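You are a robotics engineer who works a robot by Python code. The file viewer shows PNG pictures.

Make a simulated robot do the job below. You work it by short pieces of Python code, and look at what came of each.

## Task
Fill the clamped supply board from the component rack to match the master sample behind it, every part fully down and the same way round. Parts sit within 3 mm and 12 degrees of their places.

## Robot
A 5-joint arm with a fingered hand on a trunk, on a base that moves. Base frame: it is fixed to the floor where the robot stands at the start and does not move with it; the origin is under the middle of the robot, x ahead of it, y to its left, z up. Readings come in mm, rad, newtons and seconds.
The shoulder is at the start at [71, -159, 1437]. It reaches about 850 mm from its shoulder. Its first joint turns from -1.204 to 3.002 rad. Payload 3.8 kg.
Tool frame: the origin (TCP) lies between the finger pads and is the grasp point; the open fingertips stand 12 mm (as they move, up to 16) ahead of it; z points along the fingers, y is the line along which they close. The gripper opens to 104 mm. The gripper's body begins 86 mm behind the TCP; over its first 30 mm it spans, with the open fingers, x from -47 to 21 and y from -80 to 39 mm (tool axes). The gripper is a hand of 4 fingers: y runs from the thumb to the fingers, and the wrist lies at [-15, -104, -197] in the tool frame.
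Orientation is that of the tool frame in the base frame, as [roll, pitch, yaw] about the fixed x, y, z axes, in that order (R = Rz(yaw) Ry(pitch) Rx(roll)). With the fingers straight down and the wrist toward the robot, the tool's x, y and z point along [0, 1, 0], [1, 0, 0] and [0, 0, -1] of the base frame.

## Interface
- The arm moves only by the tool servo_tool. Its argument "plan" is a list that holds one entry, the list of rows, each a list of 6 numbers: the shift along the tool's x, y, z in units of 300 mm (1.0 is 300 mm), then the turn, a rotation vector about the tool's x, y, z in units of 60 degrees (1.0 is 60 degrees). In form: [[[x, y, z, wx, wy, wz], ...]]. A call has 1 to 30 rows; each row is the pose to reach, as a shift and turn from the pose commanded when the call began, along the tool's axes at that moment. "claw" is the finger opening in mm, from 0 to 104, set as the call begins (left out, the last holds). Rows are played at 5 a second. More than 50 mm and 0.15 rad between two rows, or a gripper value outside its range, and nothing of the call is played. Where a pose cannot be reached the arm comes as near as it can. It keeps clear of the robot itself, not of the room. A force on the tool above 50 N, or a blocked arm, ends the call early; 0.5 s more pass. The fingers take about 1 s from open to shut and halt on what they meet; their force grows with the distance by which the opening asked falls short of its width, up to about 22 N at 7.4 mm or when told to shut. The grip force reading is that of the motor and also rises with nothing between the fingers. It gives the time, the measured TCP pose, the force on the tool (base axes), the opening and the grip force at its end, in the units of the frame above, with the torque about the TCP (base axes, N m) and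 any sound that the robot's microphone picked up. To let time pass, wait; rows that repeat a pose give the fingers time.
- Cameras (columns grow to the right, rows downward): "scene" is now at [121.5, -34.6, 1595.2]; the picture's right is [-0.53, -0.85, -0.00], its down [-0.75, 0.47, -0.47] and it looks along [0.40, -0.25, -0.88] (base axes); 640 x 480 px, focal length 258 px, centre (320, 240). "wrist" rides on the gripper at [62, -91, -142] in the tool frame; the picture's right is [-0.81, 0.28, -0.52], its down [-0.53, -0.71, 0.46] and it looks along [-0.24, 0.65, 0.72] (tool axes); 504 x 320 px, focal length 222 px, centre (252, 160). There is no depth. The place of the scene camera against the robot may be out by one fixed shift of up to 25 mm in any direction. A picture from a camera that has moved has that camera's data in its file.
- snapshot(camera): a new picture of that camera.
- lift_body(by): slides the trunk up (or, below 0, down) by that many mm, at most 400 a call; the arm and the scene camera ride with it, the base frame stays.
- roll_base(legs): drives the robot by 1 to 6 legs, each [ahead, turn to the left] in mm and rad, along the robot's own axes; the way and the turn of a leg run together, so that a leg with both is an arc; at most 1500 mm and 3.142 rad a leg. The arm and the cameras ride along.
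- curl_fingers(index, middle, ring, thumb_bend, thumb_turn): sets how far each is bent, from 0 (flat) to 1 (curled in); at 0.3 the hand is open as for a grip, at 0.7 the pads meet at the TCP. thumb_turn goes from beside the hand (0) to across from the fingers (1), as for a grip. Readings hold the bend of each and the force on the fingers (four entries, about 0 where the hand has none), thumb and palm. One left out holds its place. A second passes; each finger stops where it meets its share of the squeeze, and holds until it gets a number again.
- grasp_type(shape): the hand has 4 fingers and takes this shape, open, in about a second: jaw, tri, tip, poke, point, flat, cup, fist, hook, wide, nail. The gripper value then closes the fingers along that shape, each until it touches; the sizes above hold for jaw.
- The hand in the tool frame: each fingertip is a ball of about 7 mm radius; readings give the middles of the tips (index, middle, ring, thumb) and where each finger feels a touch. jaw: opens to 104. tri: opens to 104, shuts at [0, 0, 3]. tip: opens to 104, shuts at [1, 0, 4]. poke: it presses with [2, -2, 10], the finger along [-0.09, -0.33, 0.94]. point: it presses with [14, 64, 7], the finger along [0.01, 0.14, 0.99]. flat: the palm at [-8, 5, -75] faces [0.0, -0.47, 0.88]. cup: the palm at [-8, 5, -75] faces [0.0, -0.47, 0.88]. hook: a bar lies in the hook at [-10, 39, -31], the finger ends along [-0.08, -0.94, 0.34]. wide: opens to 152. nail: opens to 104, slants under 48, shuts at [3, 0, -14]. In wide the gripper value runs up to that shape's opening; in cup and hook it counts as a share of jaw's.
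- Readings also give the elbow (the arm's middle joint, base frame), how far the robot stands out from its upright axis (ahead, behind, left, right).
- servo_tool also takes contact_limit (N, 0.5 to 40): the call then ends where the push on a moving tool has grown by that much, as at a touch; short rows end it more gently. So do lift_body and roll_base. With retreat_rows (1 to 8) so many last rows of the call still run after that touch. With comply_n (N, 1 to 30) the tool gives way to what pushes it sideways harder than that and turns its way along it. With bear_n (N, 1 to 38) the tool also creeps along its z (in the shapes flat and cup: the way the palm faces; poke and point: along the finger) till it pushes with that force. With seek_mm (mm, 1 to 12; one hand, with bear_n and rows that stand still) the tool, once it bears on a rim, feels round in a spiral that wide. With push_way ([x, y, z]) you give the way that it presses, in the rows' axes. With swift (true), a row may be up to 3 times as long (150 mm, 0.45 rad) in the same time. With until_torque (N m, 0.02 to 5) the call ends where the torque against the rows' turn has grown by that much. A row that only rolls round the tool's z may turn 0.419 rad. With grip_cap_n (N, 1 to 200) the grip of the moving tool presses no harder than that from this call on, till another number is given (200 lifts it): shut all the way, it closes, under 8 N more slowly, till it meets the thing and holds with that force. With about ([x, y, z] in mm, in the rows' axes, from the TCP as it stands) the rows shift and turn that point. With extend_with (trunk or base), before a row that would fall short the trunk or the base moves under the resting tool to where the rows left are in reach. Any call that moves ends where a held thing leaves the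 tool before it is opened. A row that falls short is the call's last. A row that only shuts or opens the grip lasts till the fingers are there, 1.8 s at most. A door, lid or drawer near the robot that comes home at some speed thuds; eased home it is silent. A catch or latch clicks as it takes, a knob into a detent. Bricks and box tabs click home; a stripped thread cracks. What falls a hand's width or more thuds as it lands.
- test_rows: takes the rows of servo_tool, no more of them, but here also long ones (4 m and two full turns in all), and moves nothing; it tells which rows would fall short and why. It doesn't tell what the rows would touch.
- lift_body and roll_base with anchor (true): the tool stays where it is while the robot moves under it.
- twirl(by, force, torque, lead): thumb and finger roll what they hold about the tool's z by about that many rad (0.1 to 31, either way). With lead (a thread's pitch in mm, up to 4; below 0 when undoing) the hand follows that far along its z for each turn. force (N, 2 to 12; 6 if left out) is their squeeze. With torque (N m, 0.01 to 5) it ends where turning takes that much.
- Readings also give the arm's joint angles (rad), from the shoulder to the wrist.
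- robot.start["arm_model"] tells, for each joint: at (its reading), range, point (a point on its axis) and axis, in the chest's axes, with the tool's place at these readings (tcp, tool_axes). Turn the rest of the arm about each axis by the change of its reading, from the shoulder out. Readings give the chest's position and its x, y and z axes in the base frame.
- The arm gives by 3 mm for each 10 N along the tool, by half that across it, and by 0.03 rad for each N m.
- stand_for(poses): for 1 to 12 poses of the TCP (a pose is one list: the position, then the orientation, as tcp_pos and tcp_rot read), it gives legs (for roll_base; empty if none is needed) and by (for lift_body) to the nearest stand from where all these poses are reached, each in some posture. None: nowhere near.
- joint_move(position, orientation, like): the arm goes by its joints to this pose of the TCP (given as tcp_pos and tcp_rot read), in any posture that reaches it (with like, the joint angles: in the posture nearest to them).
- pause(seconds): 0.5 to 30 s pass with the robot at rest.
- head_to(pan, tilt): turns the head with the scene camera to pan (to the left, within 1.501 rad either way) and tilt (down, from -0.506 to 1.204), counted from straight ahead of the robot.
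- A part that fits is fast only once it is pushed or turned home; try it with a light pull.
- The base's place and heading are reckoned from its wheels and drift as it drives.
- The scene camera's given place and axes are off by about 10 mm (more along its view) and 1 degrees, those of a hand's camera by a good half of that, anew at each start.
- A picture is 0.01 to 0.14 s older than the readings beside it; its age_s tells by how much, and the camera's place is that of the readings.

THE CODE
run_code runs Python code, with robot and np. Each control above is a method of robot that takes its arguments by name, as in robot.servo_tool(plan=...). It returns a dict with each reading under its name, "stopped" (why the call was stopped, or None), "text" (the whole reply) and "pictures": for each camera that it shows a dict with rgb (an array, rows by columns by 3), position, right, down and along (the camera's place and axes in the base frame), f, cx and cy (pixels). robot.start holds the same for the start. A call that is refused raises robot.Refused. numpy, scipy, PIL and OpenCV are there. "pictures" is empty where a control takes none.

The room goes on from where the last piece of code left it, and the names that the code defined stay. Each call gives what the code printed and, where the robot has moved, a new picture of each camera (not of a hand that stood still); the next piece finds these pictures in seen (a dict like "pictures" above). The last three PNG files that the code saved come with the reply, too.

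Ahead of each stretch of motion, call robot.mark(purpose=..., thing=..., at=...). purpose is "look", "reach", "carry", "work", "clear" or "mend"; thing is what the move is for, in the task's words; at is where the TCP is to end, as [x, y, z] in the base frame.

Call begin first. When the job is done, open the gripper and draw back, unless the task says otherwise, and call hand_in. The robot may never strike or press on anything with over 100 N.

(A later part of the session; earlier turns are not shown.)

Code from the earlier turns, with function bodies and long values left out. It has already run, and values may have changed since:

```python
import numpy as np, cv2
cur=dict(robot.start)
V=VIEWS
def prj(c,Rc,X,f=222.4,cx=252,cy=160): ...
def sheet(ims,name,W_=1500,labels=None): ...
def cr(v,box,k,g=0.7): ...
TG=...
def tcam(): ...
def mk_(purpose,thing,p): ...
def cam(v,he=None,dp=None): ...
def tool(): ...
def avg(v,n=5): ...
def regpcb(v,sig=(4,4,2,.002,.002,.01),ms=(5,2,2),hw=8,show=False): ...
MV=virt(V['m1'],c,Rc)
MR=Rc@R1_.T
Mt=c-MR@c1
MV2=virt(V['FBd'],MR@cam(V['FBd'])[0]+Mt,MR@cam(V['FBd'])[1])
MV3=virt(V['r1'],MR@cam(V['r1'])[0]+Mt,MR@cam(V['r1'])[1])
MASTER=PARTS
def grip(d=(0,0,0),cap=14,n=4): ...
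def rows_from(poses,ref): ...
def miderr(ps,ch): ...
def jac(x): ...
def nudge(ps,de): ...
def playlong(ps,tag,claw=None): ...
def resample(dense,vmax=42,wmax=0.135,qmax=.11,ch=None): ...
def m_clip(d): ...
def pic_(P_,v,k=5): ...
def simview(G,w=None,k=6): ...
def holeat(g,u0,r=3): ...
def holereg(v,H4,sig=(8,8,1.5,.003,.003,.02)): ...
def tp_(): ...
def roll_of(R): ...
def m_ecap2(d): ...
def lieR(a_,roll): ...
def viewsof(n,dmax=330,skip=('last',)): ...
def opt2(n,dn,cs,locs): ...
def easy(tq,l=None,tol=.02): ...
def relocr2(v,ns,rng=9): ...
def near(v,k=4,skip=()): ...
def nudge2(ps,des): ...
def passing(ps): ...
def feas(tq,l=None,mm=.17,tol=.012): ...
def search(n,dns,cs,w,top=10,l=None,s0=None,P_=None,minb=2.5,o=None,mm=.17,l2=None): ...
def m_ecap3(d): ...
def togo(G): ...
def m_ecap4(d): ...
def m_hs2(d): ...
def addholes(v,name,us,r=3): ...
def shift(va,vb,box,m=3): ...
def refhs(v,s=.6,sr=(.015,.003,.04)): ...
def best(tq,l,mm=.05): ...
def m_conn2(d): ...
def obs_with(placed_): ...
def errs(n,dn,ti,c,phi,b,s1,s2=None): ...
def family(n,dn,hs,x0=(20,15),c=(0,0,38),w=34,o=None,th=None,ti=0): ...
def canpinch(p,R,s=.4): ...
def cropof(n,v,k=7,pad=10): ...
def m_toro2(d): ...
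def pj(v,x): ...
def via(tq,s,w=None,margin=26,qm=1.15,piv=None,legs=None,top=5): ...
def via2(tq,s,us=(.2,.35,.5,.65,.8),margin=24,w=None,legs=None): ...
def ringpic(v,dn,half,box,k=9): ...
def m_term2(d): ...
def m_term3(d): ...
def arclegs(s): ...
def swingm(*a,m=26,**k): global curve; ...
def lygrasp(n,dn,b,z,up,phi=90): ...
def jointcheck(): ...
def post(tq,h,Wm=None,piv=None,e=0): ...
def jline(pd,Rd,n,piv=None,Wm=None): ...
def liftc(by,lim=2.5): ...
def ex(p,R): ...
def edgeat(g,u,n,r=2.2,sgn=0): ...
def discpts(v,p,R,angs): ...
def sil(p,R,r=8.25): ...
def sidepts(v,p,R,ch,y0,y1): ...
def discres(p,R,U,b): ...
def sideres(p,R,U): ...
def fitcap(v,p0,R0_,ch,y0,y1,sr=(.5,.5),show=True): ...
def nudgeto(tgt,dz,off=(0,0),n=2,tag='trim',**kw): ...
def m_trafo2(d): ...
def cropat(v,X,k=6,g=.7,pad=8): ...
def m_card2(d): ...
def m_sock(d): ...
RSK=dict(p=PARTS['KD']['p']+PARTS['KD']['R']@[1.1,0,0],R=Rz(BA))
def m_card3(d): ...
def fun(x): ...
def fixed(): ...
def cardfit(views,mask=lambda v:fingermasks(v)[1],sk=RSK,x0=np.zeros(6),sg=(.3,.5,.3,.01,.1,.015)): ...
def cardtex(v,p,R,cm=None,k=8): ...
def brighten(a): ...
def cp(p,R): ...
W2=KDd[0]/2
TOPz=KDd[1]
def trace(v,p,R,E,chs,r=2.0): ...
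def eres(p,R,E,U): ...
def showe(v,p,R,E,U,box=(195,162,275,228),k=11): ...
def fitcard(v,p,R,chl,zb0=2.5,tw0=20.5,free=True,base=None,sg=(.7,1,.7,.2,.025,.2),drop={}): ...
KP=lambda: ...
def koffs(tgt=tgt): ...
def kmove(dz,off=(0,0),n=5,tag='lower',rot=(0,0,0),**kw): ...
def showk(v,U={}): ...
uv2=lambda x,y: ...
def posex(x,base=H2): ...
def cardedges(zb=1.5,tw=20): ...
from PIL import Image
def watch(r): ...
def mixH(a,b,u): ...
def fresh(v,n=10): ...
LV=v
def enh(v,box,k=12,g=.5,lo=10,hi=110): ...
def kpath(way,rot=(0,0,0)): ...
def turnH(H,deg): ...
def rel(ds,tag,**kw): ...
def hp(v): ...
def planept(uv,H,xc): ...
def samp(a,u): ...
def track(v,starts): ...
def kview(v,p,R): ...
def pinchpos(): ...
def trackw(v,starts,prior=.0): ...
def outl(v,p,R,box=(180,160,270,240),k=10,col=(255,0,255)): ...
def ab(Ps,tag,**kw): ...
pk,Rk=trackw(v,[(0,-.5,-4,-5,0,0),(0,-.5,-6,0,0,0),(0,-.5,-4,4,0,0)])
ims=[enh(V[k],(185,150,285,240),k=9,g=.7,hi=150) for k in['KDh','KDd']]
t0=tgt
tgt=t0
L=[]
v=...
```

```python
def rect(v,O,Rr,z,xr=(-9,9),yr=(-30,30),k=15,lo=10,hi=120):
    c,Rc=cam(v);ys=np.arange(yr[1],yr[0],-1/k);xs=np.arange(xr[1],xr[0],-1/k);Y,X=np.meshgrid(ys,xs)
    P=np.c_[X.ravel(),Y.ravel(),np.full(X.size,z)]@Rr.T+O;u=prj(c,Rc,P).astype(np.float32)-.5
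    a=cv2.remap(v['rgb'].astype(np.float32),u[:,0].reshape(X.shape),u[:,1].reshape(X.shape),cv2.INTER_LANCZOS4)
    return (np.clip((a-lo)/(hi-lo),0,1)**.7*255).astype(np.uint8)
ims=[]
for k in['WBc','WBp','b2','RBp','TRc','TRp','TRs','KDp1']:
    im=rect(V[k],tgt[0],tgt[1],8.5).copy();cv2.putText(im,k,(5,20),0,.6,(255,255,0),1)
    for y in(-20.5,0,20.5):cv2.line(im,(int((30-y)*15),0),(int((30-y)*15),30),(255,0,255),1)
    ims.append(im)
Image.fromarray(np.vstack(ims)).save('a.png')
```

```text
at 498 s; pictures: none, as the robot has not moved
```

View /workdir/runs/start0/a.png

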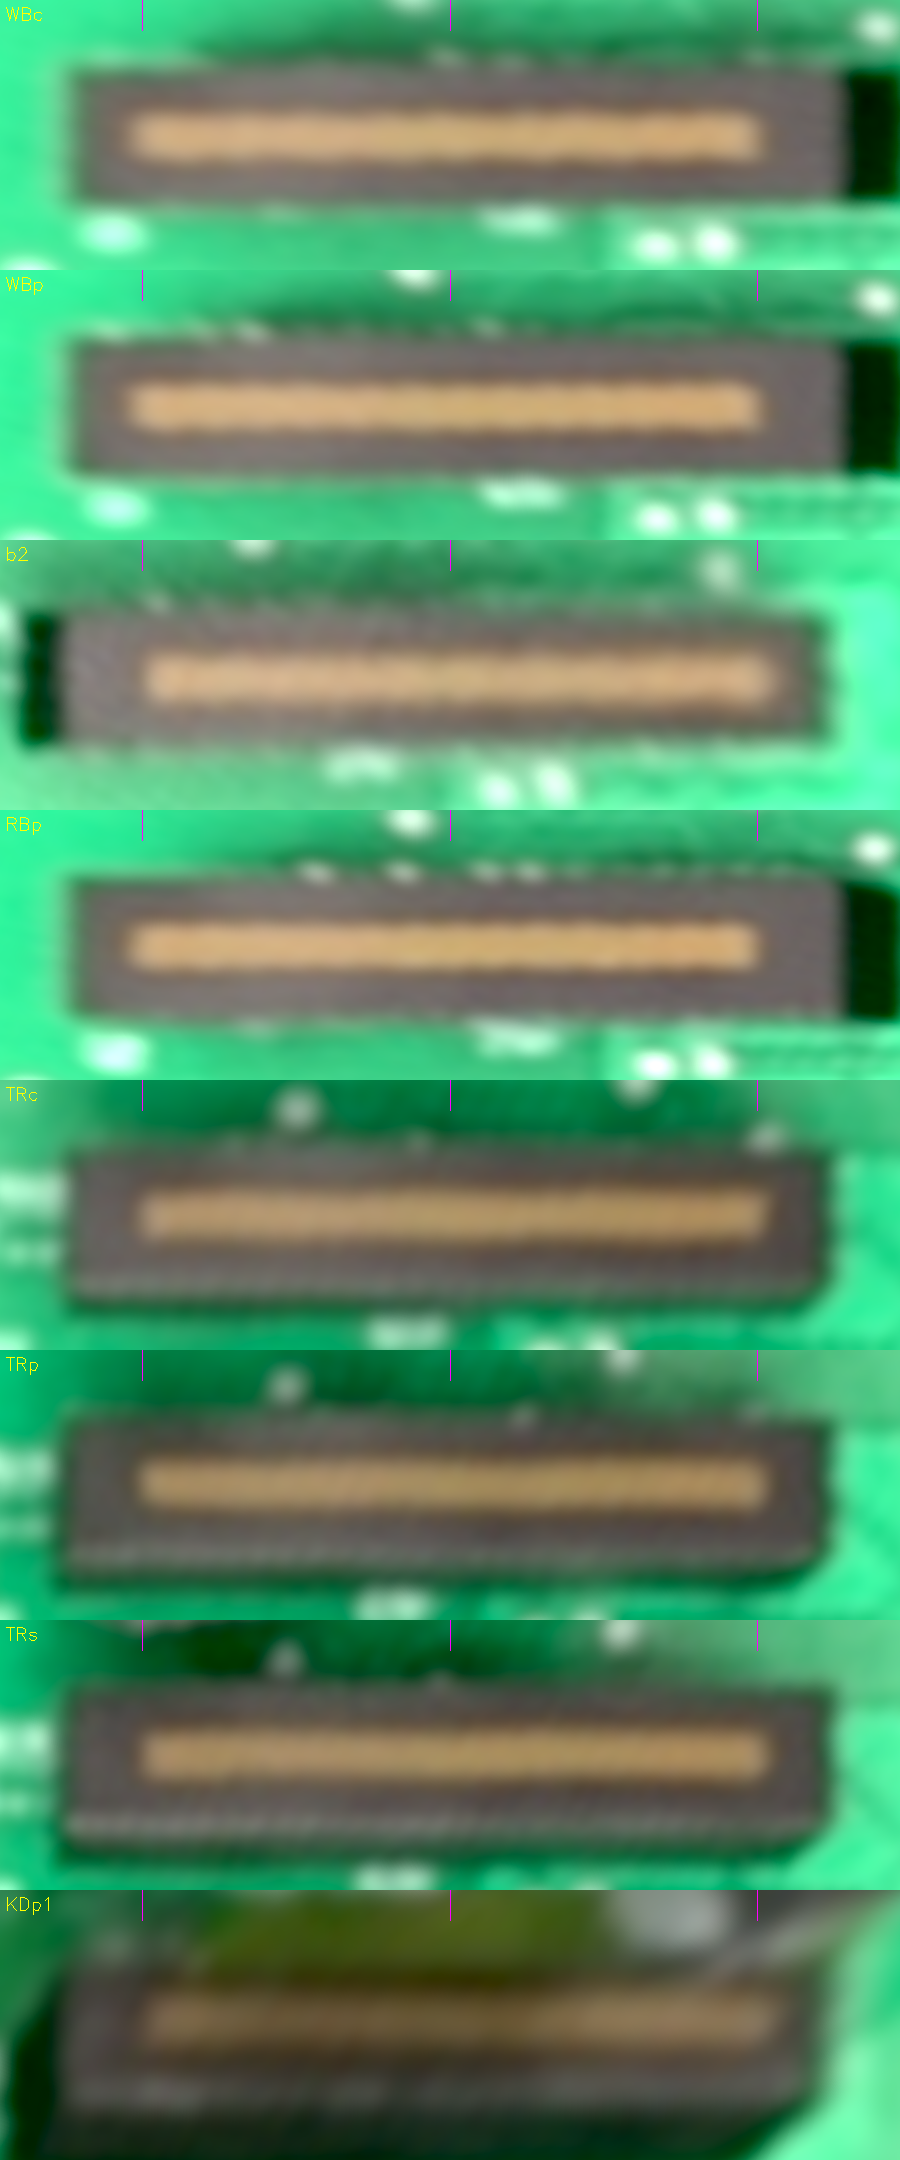

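```python
v=V['KDq'];bx=(215,170,285,235);k=14
im=enh(v,bx,k=k,g=.7,hi=140).copy();c,Rc=cam(v);ct,Rt_=tcam()
def dot(u,col,r=4):cv2.circle(im,((u-bx[:2])*k).astype(int).tolist(),r,col,-1)
for i,col in((0,(255,0,0)),(3,(255,128,0))):
    dot(prj(ct,Rt_,np.array(cur['fingertips'][i])+[0,1.3,0]),col,6);dot(prj(ct,Rt_,np.array(cur['touch'][i])+[0,1.3,0]),col,3)
def seg(a,b,col):cv2.line(im,*[((prj(c,Rc,pk+Rk@np.array(x,float))-bx[:2])*k).astype(int).tolist() for x in(a,b)],col,1)
for x in(.8,-.8,-6):seg((x,20,TOPz),(x,-W2,TOPz),(255,0,255))
for y in(0,-10,-20):seg((.8,y,TOPz),(-6,y,TOPz),(255,0,255))
pt,Rt=tool()
for i in(0,3):print(i,'centre',(Rk.T@(pt+Rt@(np.array(cur['fingertips'][i])+[0,1.3,0])-pk)).round(1),'touch',(Rk.T@(pt+Rt@(np.array(cur['touch'][i])+[0,1.3,0])-pk)).round(1))
print(prj(c,Rc,pt),prj(ct,Rt_,np.zeros(3)))
sheet([im,enh(V['KDr'],bx,k=k,g=.7,hi=140)],'a.png')
```

```text
0 centre [ 0.3 -5.5 50. ] touch [-2.2 -5.5 46.1]
3 centre [-10.2  -7.4  48.7] touch [-9.  -8.2 40.3]
[251.61 196.16] [251.61 196.16]
at 498 s; pictures: a.png
```

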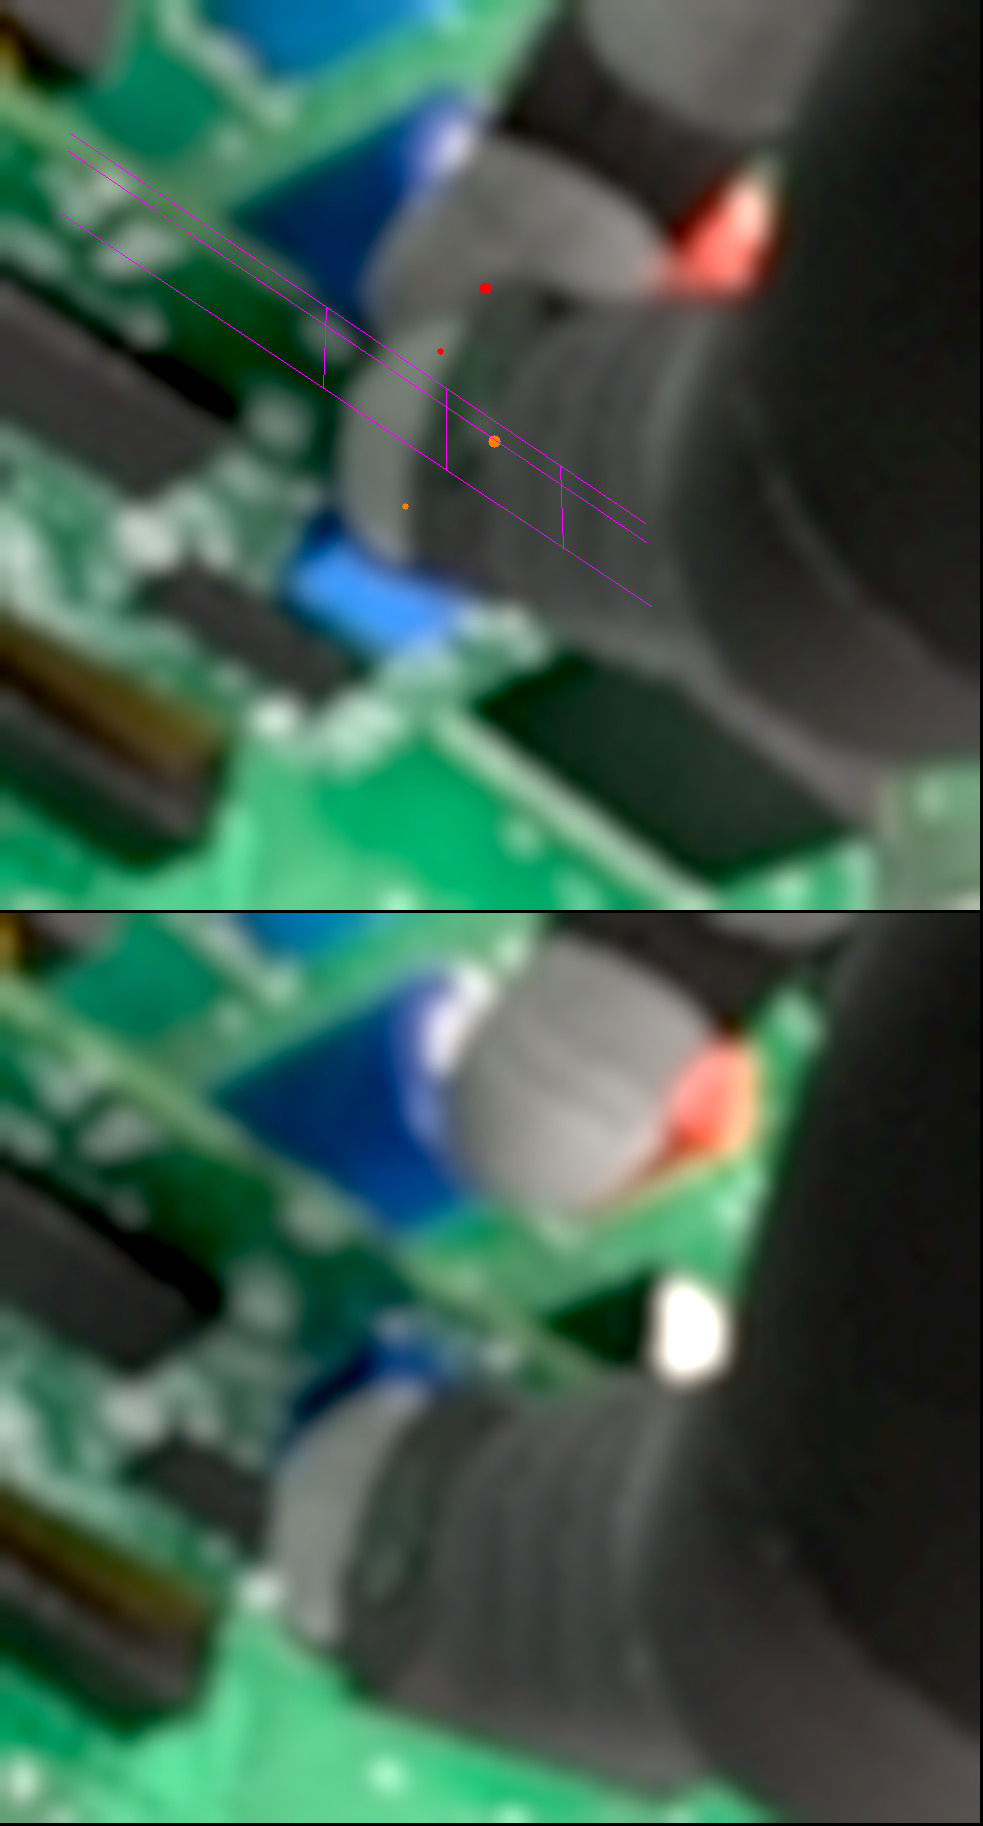

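```python
print(MASTER['KD'])
Xm=np.array(MASTER['KD'][0] if isinstance(MASTER['KD'],tuple) else MASTER['KD']['p'] if isinstance(MASTER['KD'],dict) else MASTER['KD'],float)[:3]
L=[]
for k,v in V.items():
    if v['rgb'].shape[1]!=504:continue
    try:c,Rc=cam(v)
    except Exception:continue
    u=prj(c,Rc,Xm+[0,0,20]);d=(Xm-c)@v['along']
    if 25<u[0]<480 and 22<u[1]<298 and d>0:L.append((round(float(d)),k,u.round().astype(int).tolist()))
L.sort();print(L[:30])
```

```text
{'mk': <function m_card at 0x7efe424a9580>, 'd': array([  5.43,  53.78,  41.87,   0.45, -14.55,  32.76,  10.45,  29.91]), 'p': array([ 398.77, -501.51,  802.19]), 'R': array([[ 1.  ,  0.09,  0.  ],
       [-0.09,  1.  ,  0.  ],
       [ 0.  ,  0.  ,  1.  ]])}
[(164, 'RBp', [126, 282]), (173, 'TRs', [265, 247]), (177, 'TRp', [263, 252]), (178, 'WBp', [86, 268]), (192, 'TRc', [254, 257]), (192, 'TRp0', [258, 246]), (197, 'WBc', [107, 276]), (199, 'KDp10', [244, 202]), (200, 'KDp8', [243, 200]), (200, 'KDp9', [241, 199]), (201, 'KDp6', [244, 202]), (201, 'KDp7', [245, 200]), (202, 'KDp3', [243, 203]), (203, 'KDp2', [241, 201]), (203, 'KDq', [221, 207]), (203, 'last', [221, 207]), (204, 'KDp4', [244, 203]), (204, 'KDp5', [245, 204]), (205, 'KDr', [220, 204]), (206, 'KDp1', [236, 204]), (207, 'E2s', [287, 167]), (207, 'KDp0', [236, 203]), (207, 'b2', [137, 217]), (211, 'E2p', [287, 172]), (214, 'E2p0', [288, 174]), (218, 'CCp', [159, 25]), (219, 'E2c', [293, 181]), (226, 'E1p', [354, 167]), (228, 'WBp0', [122, 263]), (230, 'KDv2', [207, 216])]
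at 498 s; pictures: none, as the robot has not moved
```

```python
print(tgt,[ (k,MASTER[k]['p'].round(1).tolist(),TG[k][0][0].round(1).tolist()) for k in MASTER])
v=V['m1'];Image.fromarray(cv2.resize(v['rgb'].astype(np.uint8),None,fx=2.5,fy=2.5,interpolation=cv2.INTER_CUBIC)).save('a.png')
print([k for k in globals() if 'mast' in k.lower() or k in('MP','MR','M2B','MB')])
```

```text
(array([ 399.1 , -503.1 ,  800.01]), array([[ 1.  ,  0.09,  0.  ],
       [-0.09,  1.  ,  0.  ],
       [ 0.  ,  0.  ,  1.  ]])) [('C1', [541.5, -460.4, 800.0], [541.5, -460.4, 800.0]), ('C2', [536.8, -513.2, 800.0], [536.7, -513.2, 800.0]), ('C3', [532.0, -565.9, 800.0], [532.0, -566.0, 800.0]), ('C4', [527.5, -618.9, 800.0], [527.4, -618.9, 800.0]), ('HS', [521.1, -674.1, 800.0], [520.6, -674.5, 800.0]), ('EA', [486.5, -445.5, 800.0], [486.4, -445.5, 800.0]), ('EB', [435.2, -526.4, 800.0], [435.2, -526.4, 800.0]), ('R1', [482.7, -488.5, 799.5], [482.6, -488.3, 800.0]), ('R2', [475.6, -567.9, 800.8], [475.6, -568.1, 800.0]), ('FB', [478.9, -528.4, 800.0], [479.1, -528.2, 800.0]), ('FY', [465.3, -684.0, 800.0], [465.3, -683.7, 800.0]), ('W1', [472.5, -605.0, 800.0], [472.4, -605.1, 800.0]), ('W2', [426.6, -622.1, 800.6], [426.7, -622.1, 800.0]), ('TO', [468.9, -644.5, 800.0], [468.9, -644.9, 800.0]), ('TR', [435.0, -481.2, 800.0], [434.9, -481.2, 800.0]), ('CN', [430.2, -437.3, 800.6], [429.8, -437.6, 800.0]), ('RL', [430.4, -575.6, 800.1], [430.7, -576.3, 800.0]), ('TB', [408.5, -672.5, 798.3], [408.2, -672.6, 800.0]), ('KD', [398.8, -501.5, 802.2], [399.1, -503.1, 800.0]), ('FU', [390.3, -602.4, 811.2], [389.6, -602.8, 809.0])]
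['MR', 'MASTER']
at 498 s; pictures: a.png
```

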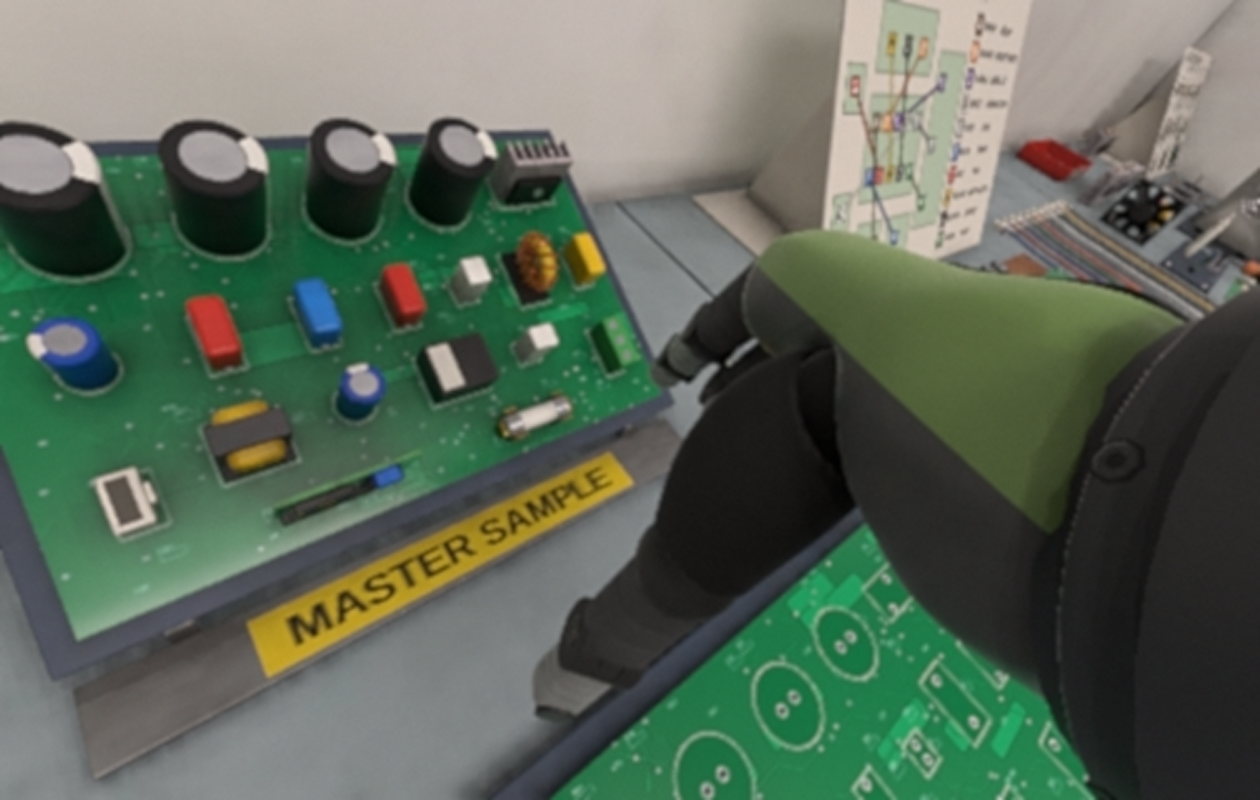

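```python
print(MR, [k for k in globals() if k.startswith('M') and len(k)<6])
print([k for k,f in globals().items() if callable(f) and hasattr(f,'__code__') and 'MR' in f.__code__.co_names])
ims=[]
for k,bx in(('KDp1',(200,0,290,60)),('KDp9',(200,0,290,60)),('KDq',(200,0,290,60)),('KDv2',(160,0,250,60))):ims.append(enh(V[k],bx,k=9,g=.7,hi=140))
sheet(ims,'a.png')
```

```text
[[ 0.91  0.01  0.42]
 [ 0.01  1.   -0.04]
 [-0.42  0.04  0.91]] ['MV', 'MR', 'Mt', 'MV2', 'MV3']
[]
at 498 s; pictures: none, as the robot has not moved
```

View /workdir/runs/start0/a.png

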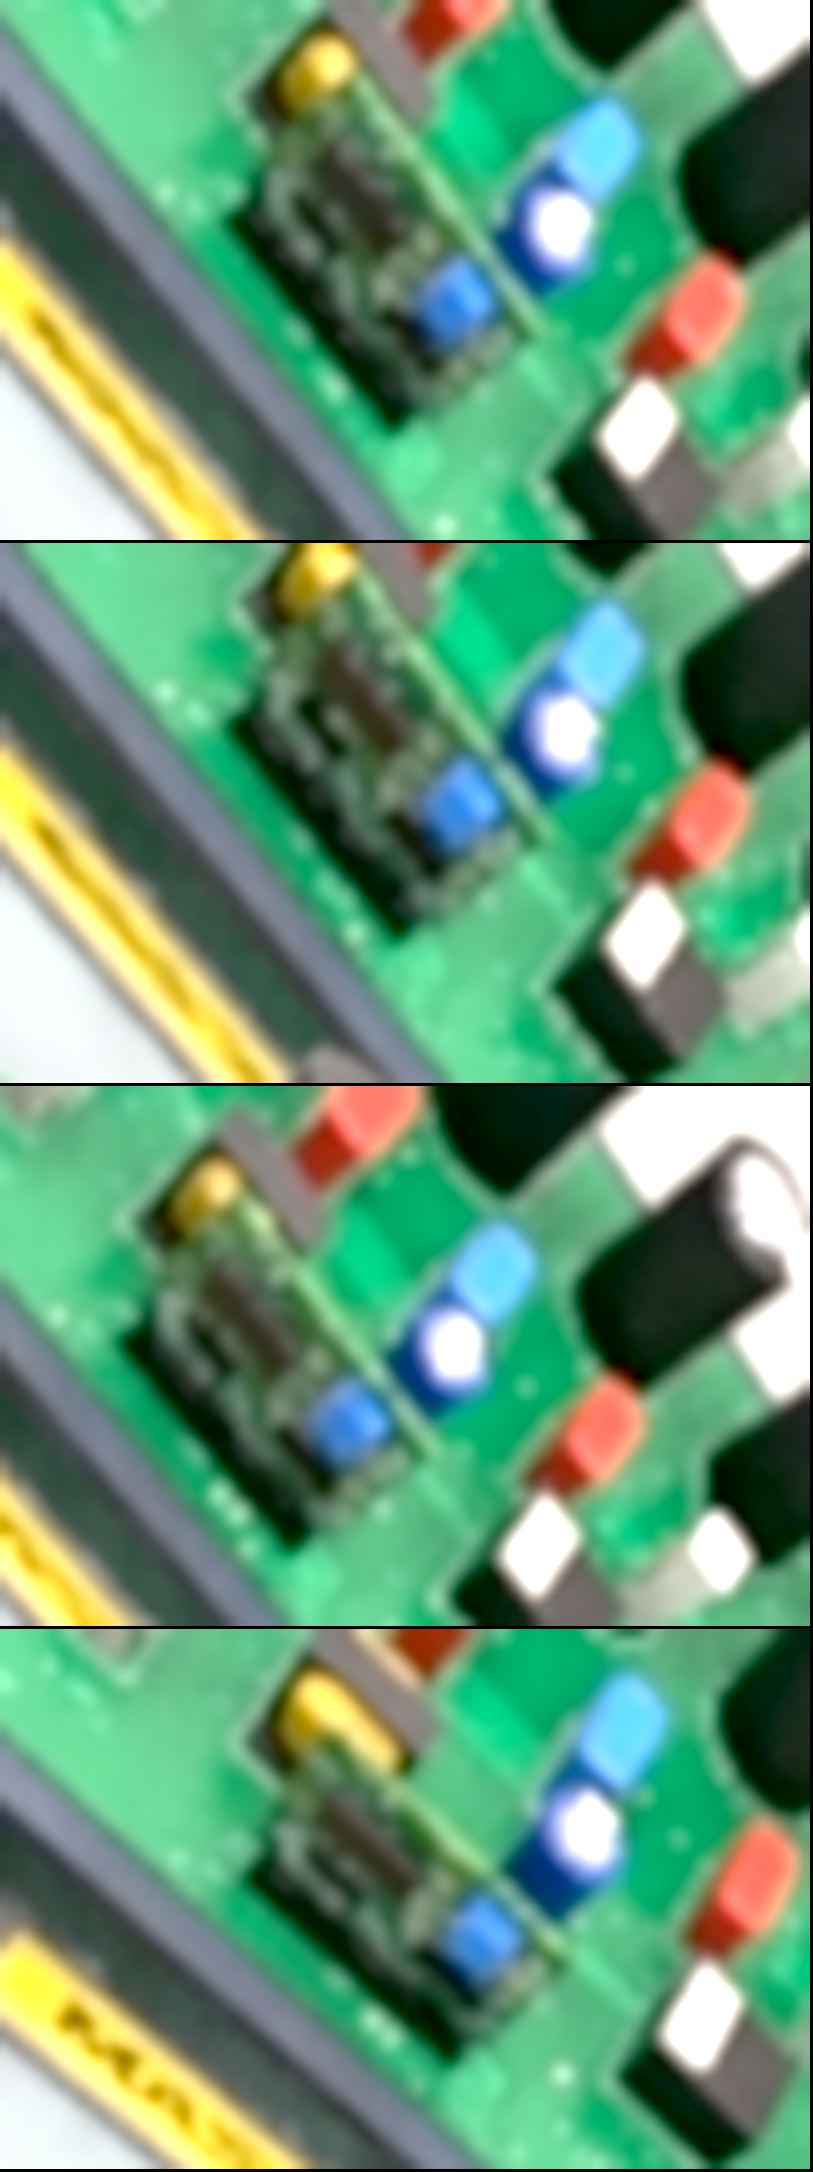

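```python
print(Mt,type(MV),type(MV2),type(MV3))
for nm in('MV','MV2','MV3'):
    o=globals()[nm];print(nm,len(o),[(x.keys() if isinstance(x,dict) else type(x)) for x in (o if isinstance(o,list) else [o])][:2])
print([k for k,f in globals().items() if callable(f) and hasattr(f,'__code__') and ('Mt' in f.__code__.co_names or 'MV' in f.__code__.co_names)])
v=V['m1'];c,Rc=cam(v)
for nm,X in (('a',MR@(tgt[0])+Mt),('b',MR.T@(tgt[0]-Mt))):print(nm,X,prj(c,Rc,X)*2.5)
```

```text
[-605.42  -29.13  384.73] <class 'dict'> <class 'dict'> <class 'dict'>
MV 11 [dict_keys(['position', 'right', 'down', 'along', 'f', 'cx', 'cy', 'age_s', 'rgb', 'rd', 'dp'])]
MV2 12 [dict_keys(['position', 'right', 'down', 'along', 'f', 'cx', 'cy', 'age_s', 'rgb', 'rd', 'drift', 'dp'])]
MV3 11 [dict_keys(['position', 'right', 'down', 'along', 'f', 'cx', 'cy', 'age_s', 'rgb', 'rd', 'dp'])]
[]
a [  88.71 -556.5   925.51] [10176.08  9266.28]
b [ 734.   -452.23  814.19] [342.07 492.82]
at 498 s; pictures: none, as the robot has not moved
```

```python
mk_('mend','plug-in card',tgt[0]+tgt[1]@[-1,-3,51])
r=rel([(.5,0,4.3),(2.5,2.8,4.8),(3.6,3.6,3.5),(3.6,3.6,1),(2.5,3,-1),(.3,1.5,-2),(-1.6,0,-2.5),(-1.8,-.8,-2.7)],'level')
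v=avg(LV,20);V['KDq2']=v;print(regpcb(v));print(pinchpos(),cur['touch'])
pk,Rk=trackw(v,[(0,-.5,-5,-5,0,0),(0,-.5,-7,0,0,0),(0,-.5,-5,0,0,0),(0,-.5,-5,4,0,0)])
pt,Rt=tool()
for i in(0,3):print(i,'centre',(Rk.T@(pt+Rt@(np.array(cur['fingertips'][i])+[0,1.3,0])-pk)).round(1),'touch',(Rk.T@(pt+Rt@(np.array(cur['touch'][i])+[0,1.3,0])-pk)).round(1))
sheet([outl(v,pk,Rk),cr(v,(180,160,270,240),10,.7)],'a.png')
```

```text
[level] t 499.8 rows 8 stop None tcp [ 398.4 -503.1  854. ] err [1.1 3.1 3. ] [-0.1  0.3 -0.1] F [0.0, 2.4, 7.9] w 0.5 g 16.4 h 1434.1 {'touch': [[0.4, 1.2, 4.7], None, None, None], "joints allow a turn about the tool's z of": [0.0, 0.0]}
pinch moved [-0.95  2.39  0.27] [1.8, 3.7, 1.6] [-0.9, -3.9, 1.8] [15.6, 0.1, 0.1, 0.1, 0.1, 0.0] None None
regpcb [ 0.89 -0.16 -0.44] [-0.1  0.1  2.2] n 46 res 0.06
[ 0.89 -0.16 -0.44 -0.    0.    0.  ]
[ 1.11 -0.43 50.  ] [[0.4, 1.2, 4.7], None, None, None]
[(-0.793, [-0.3, -1.2, -4.9, -5.2, 10.8, 0.5]), (-0.793, [-0.3, -1.2, -4.9, -5.2, 10.8, 0.5]), (-0.793, [-0.3, -1.2, -4.9, -5.2, 10.8, 0.5])]
ends [[-0.63, -1.31, -6.64], [0.08, -1.14, -3.08]] top [[7.11, 2.37, 42.4], [7.25, -5.6, 43.11]]
0 centre [-3.3 -2.  51.5] touch [-4.6 -3.8 48. ]
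Traceback (most recent call last):
  File "code406", line 6, in <module>
    for i in(0,3):print(i,'centre',(Rk.T@(pt+Rt@(np.array(cur['fingertips'][i])+[0,1.3,0])-pk)).round(1),'touch',(Rk.T@(pt+Rt@(np.array(cur['touch'][i])+[0,1.3,0])-pk)).round(1))
                                                                                                                               ~~~~~~~~~~~~~~~~~~~~~~~~~^~~~~~~~~~
TypeError: unsupported operand type(s) for +: 'NoneType' and 'float'
at 500 s; pictures: scene, wrist
```

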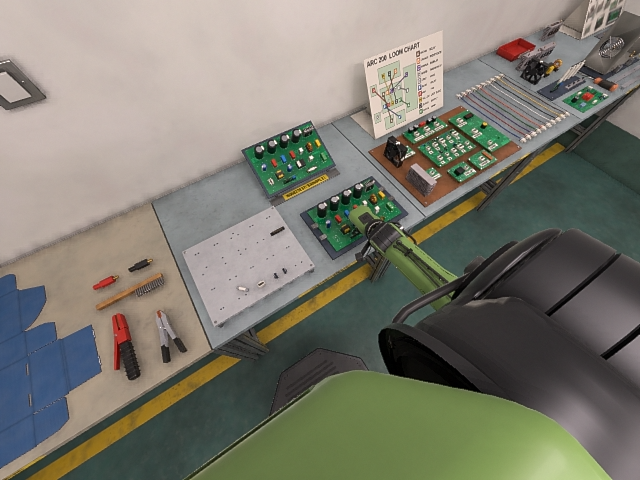

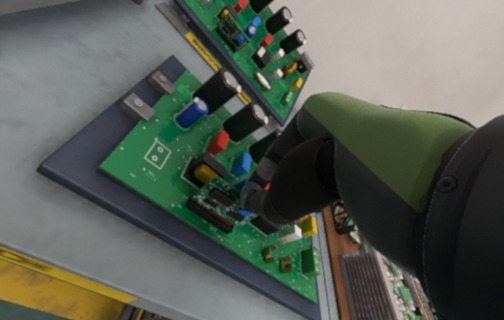

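```python
sheet([outl(v,pk,Rk),cr(v,(180,160,270,240),10,.7)],'a.png');print(r['text'][:700])
```

```text
time_s: 499.8
tcp_pos: [399.0, -503.1, 853.6]
tcp_rot: [2.922, 0.262, 1.399]
contact_force: [0.0, 2.4, 7.9]
ft_torque: [0.02, -0.02, -0.03]
gripper_width: 0.5
grip_force: 16.4
shape: tip
bend: [0.71, 0.98, 1.0, 0.72, 1.0]
finger forces: [15.6, 0.1, 0.1, 0.1, 0.1, 0.0]
fingertips: [[1.8, 3.7, 1.6], [-7.5, -3.2, -54.9], [-24.7, -4.6, -62.1], [-0.9, -3.9, 1.8]]
touch: [[0.4, 1.2, 4.7], -, -, -]
joint angles: [-0.211, 0.461, 0.0, 1.464, 0.0, -0.429, 0.255]
elbow: [3.7, -398.3, 1132.1]
joints allow a turn about the tool's z of: [0.0, 0.0]
trunk travel left (down, up): [-887.0, 53.0]
robot x, y, heading: [-1.3, -73.3, -0.096]
stands out: [469.0, 272.0, 309.0, 418.0]
chest position: [-1.3, -74.6, 1
at 500 s; pictures: a.png
```

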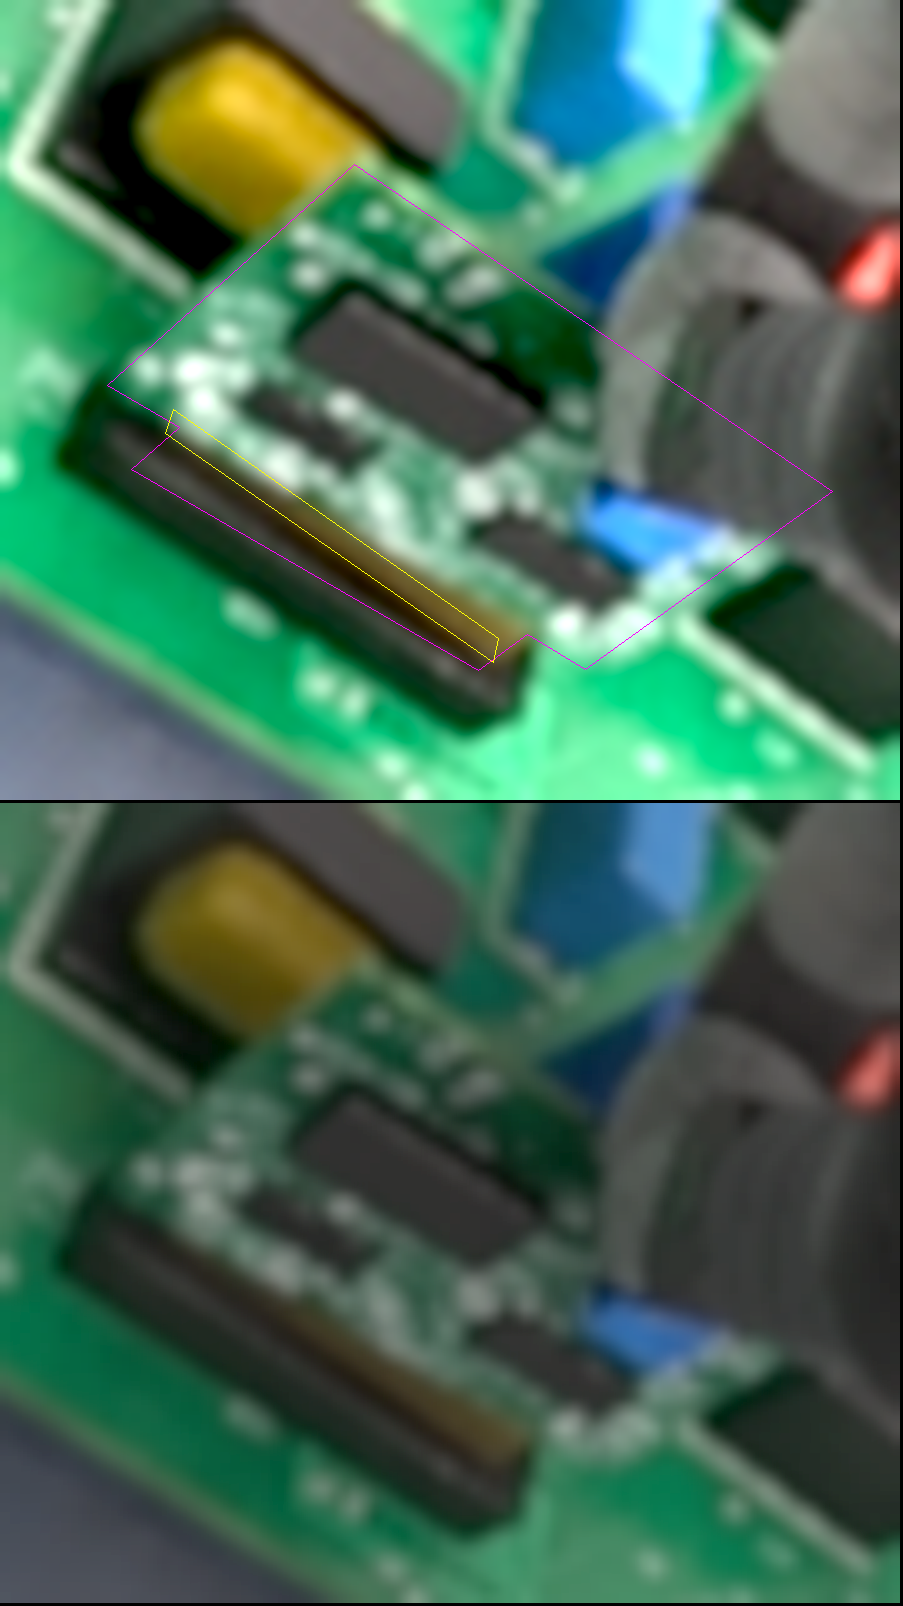

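```python
mk_('mend','plug-in card',tgt[0]+tgt[1]@[0,2,46])
r=rel([(0,1,4),(.5,2.5,7.5)],'unload');print(pinchpos())
P0=pinchpos()
r=ab([P0+[.3,.2,.3],(1.5,2.5,51),(1.5,3.2,47),(1.2,3.2,43.5),(1,3.2,42.5)],'down',claw=18,contact_limit=3)
v=avg(LV,20);V['KDq3']=v;print(regpcb(v));print(pinchpos(),cur['touch'])
pk,Rk=trackw(v,[(0,-.5,-5,-5,0,0),(0,-.5,-7,0,0,0),(0,-.5,-5,0,0,0),(0,-.5,-5,-5,8,0)])
def tipsk():
    pt,Rt=tool()
    for i in(0,3):print(i,'centre',(Rk.T@(pt+Rt@(np.array(cur['fingertips'][i])+[0,1.3,0])-pk)).round(1))
tipsk()
sheet([outl(v,pk,Rk),cr(v,(180,160,270,240),10,.7)],'a.png')
```

```text
[unload] t 500.7 rows 2 stop None tcp [ 395.5 -503.4  855.7] err [-4.7 -2.8 -5.3] [ 0.   0.4 -0.2] F [0.5, 0.4, 1.4] w 0.1 g 21.9 h 1435.1 {"joints allow a turn about the tool's z of": [0.0, 0.0]}
pinch moved [-3.93 -0.71  2.2 ] [2.9, -1.8, 1.6] [-5.3, 0.3, 0.1] [0.1, 0.1, 0.0, 0.0, 0.0, 0.0] None None
[-2.82 -1.14 52.19]
[down] t 502.8 rows 5 stop None tcp [ 401.  -499.1  846.1] err [1.2 0.4 0.1] [0.  0.1 0. ] F [0.1, -0.7, -0.1] w 17.8 g 0.1 h 1435.1 {"joints allow a turn about the tool's z of": [0.0, 0.0]}
pinch moved [ 5.02  4.8  -9.64] [0.8, 15.0, 3.8] [-0.1, -16.6, 3.1] [0.1, 0.0, 0.0, 0.1, 0.0, 0.0] None None
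regpcb [ 0.58 -0.16  0.01] [-0.1  0.1 -0.7] n 50 res 0.06
[ 0.58 -0.16  0.01 -0.    0.   -0.  ]
[ 2.72  3.47 42.56] [[0.4, 1.2, 4.7], None, None, None]
[(-0.807, [-0.2, -1.0, -5.0, -4.3, 6.5, 0.4]), (-0.807, [-0.2, -1.0, -5.0, -4.3, 6.5, 0.4]), (-0.807, [-0.2, -1.0, -5.0, -4.2, 6.5, 0.4])]
ends [[-0.42, -1.09, -6.45], [0.03, -0.97, -3.5]] top [[4.25, 1.92, 42.79], [4.34, -6.05, 43.38]]
0 centre [14.1  0.9 46.4]
3 centre [-16.2   1.9  37.5]
at 503 s; pictures: scene, wrist, a.png
```

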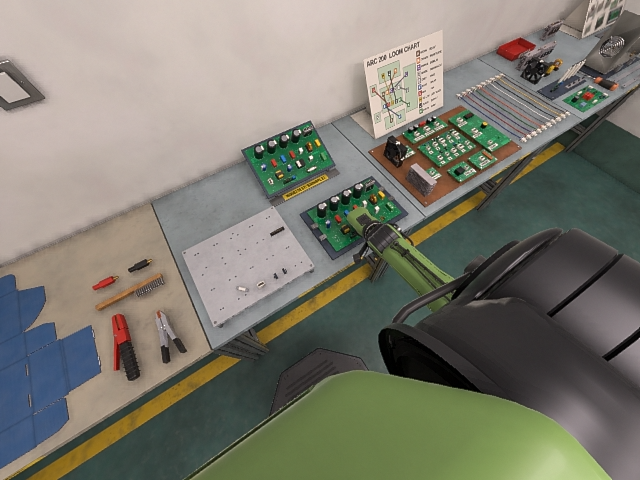

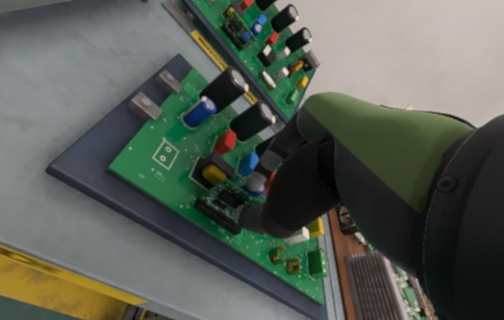

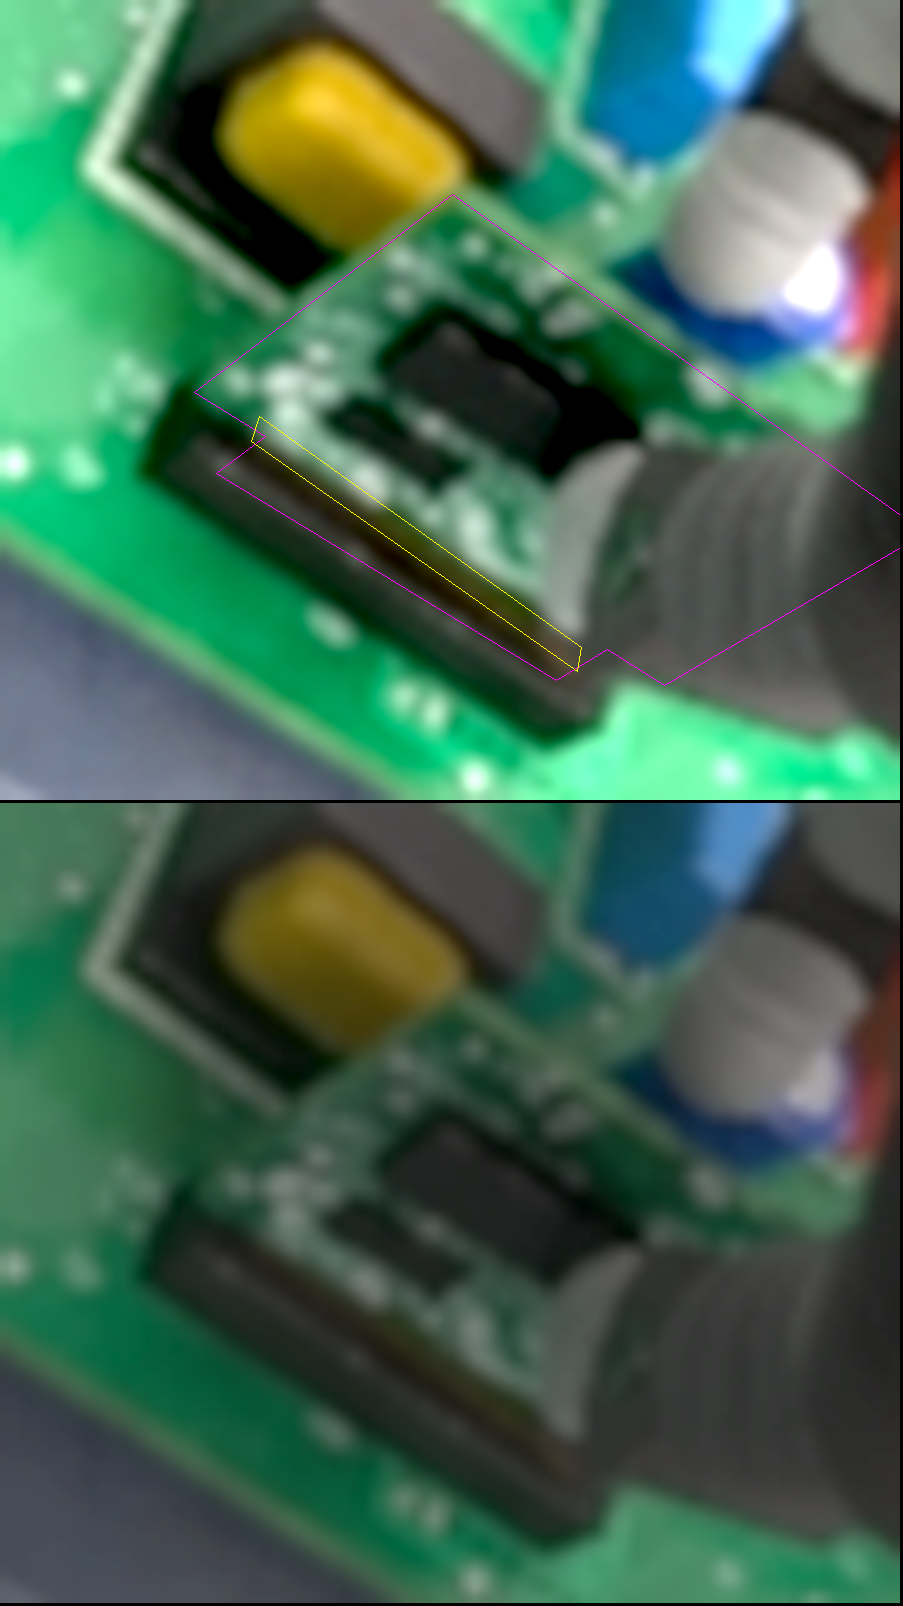

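```python
mk_('reach','plug-in card',tgt[0]+tgt[1]@[-1,2,45])
r=ab([(1.8,2.6,42.2),(1.5,2.2,42.0),(1.2,2.2,42.0),(.2,2.2,42.0),(-.4,2.2,42.0)],'close',claw=0,grip_cap_n=12)
v=avg(LV,20);V['KDq4']=v;print(regpcb(v));print(pinchpos(),cur['touch'])
pk,Rk=trackw(v,[(0,-.5,-5,-5,0,0),(0,-.5,-7,0,0,0),(0,-.5,-5,0,0,0),(0,-.5,-5,-5,8,0)])
tipsk()
sheet([outl(v,pk,Rk),cr(v,(180,160,270,240),10,.7)],'a.png')
```

```text
[close] t 504.3 rows 5 stop None tcp [ 396.6 -499.7  845.3] err [-1.6  0.6 -0.2] [-0.   0.1 -0. ] F [-0.8, -1.1, -0.9] w 3.1 g 11.8 h 1435.1 {'touch': [[0.8, 1.9, 3.0], None, None, [2.2, -5.0, 4.9]], "joints allow a turn about the tool's z of": [0.0, 0.0]}
pinch moved [-4.79 -0.83 -0.8 ] [1.5, 6.2, 4.1] [-0.2, -8.4, 1.4] [9.6, 0.1, 0.0, 0.0, 9.2, 0.0] None None
regpcb [ 0.34 -0.96  0.12] [-0.2  0.2  2.6] n 47 res 0.05
[ 0.34 -0.96  0.12 -0.    0.    0.  ]
[-1.41  1.98 41.89] [[0.8, 1.9, 3.0], None, None, [2.2, -5.0, 4.9]]
[(-0.831, [-0.2, -1.0, -4.4, -5.4, 4.3, 0.3]), (-0.831, [-0.2, -1.0, -4.4, -5.4, 4.3, 0.3]), (-0.831, [-0.2, -1.0, -4.4, -5.4, 4.3, 0.3])]
ends [[-0.34, -1.04, -6.25], [0.02, -0.86, -2.48]] top [[2.82, 2.8, 43.47], [2.9, -5.16, 44.22]]
0 centre [ 3.3 -0.1 41.3]
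3 centre [-11.6  -0.5  40.3]
at 504 s; pictures: scene, wrist, a.png
```

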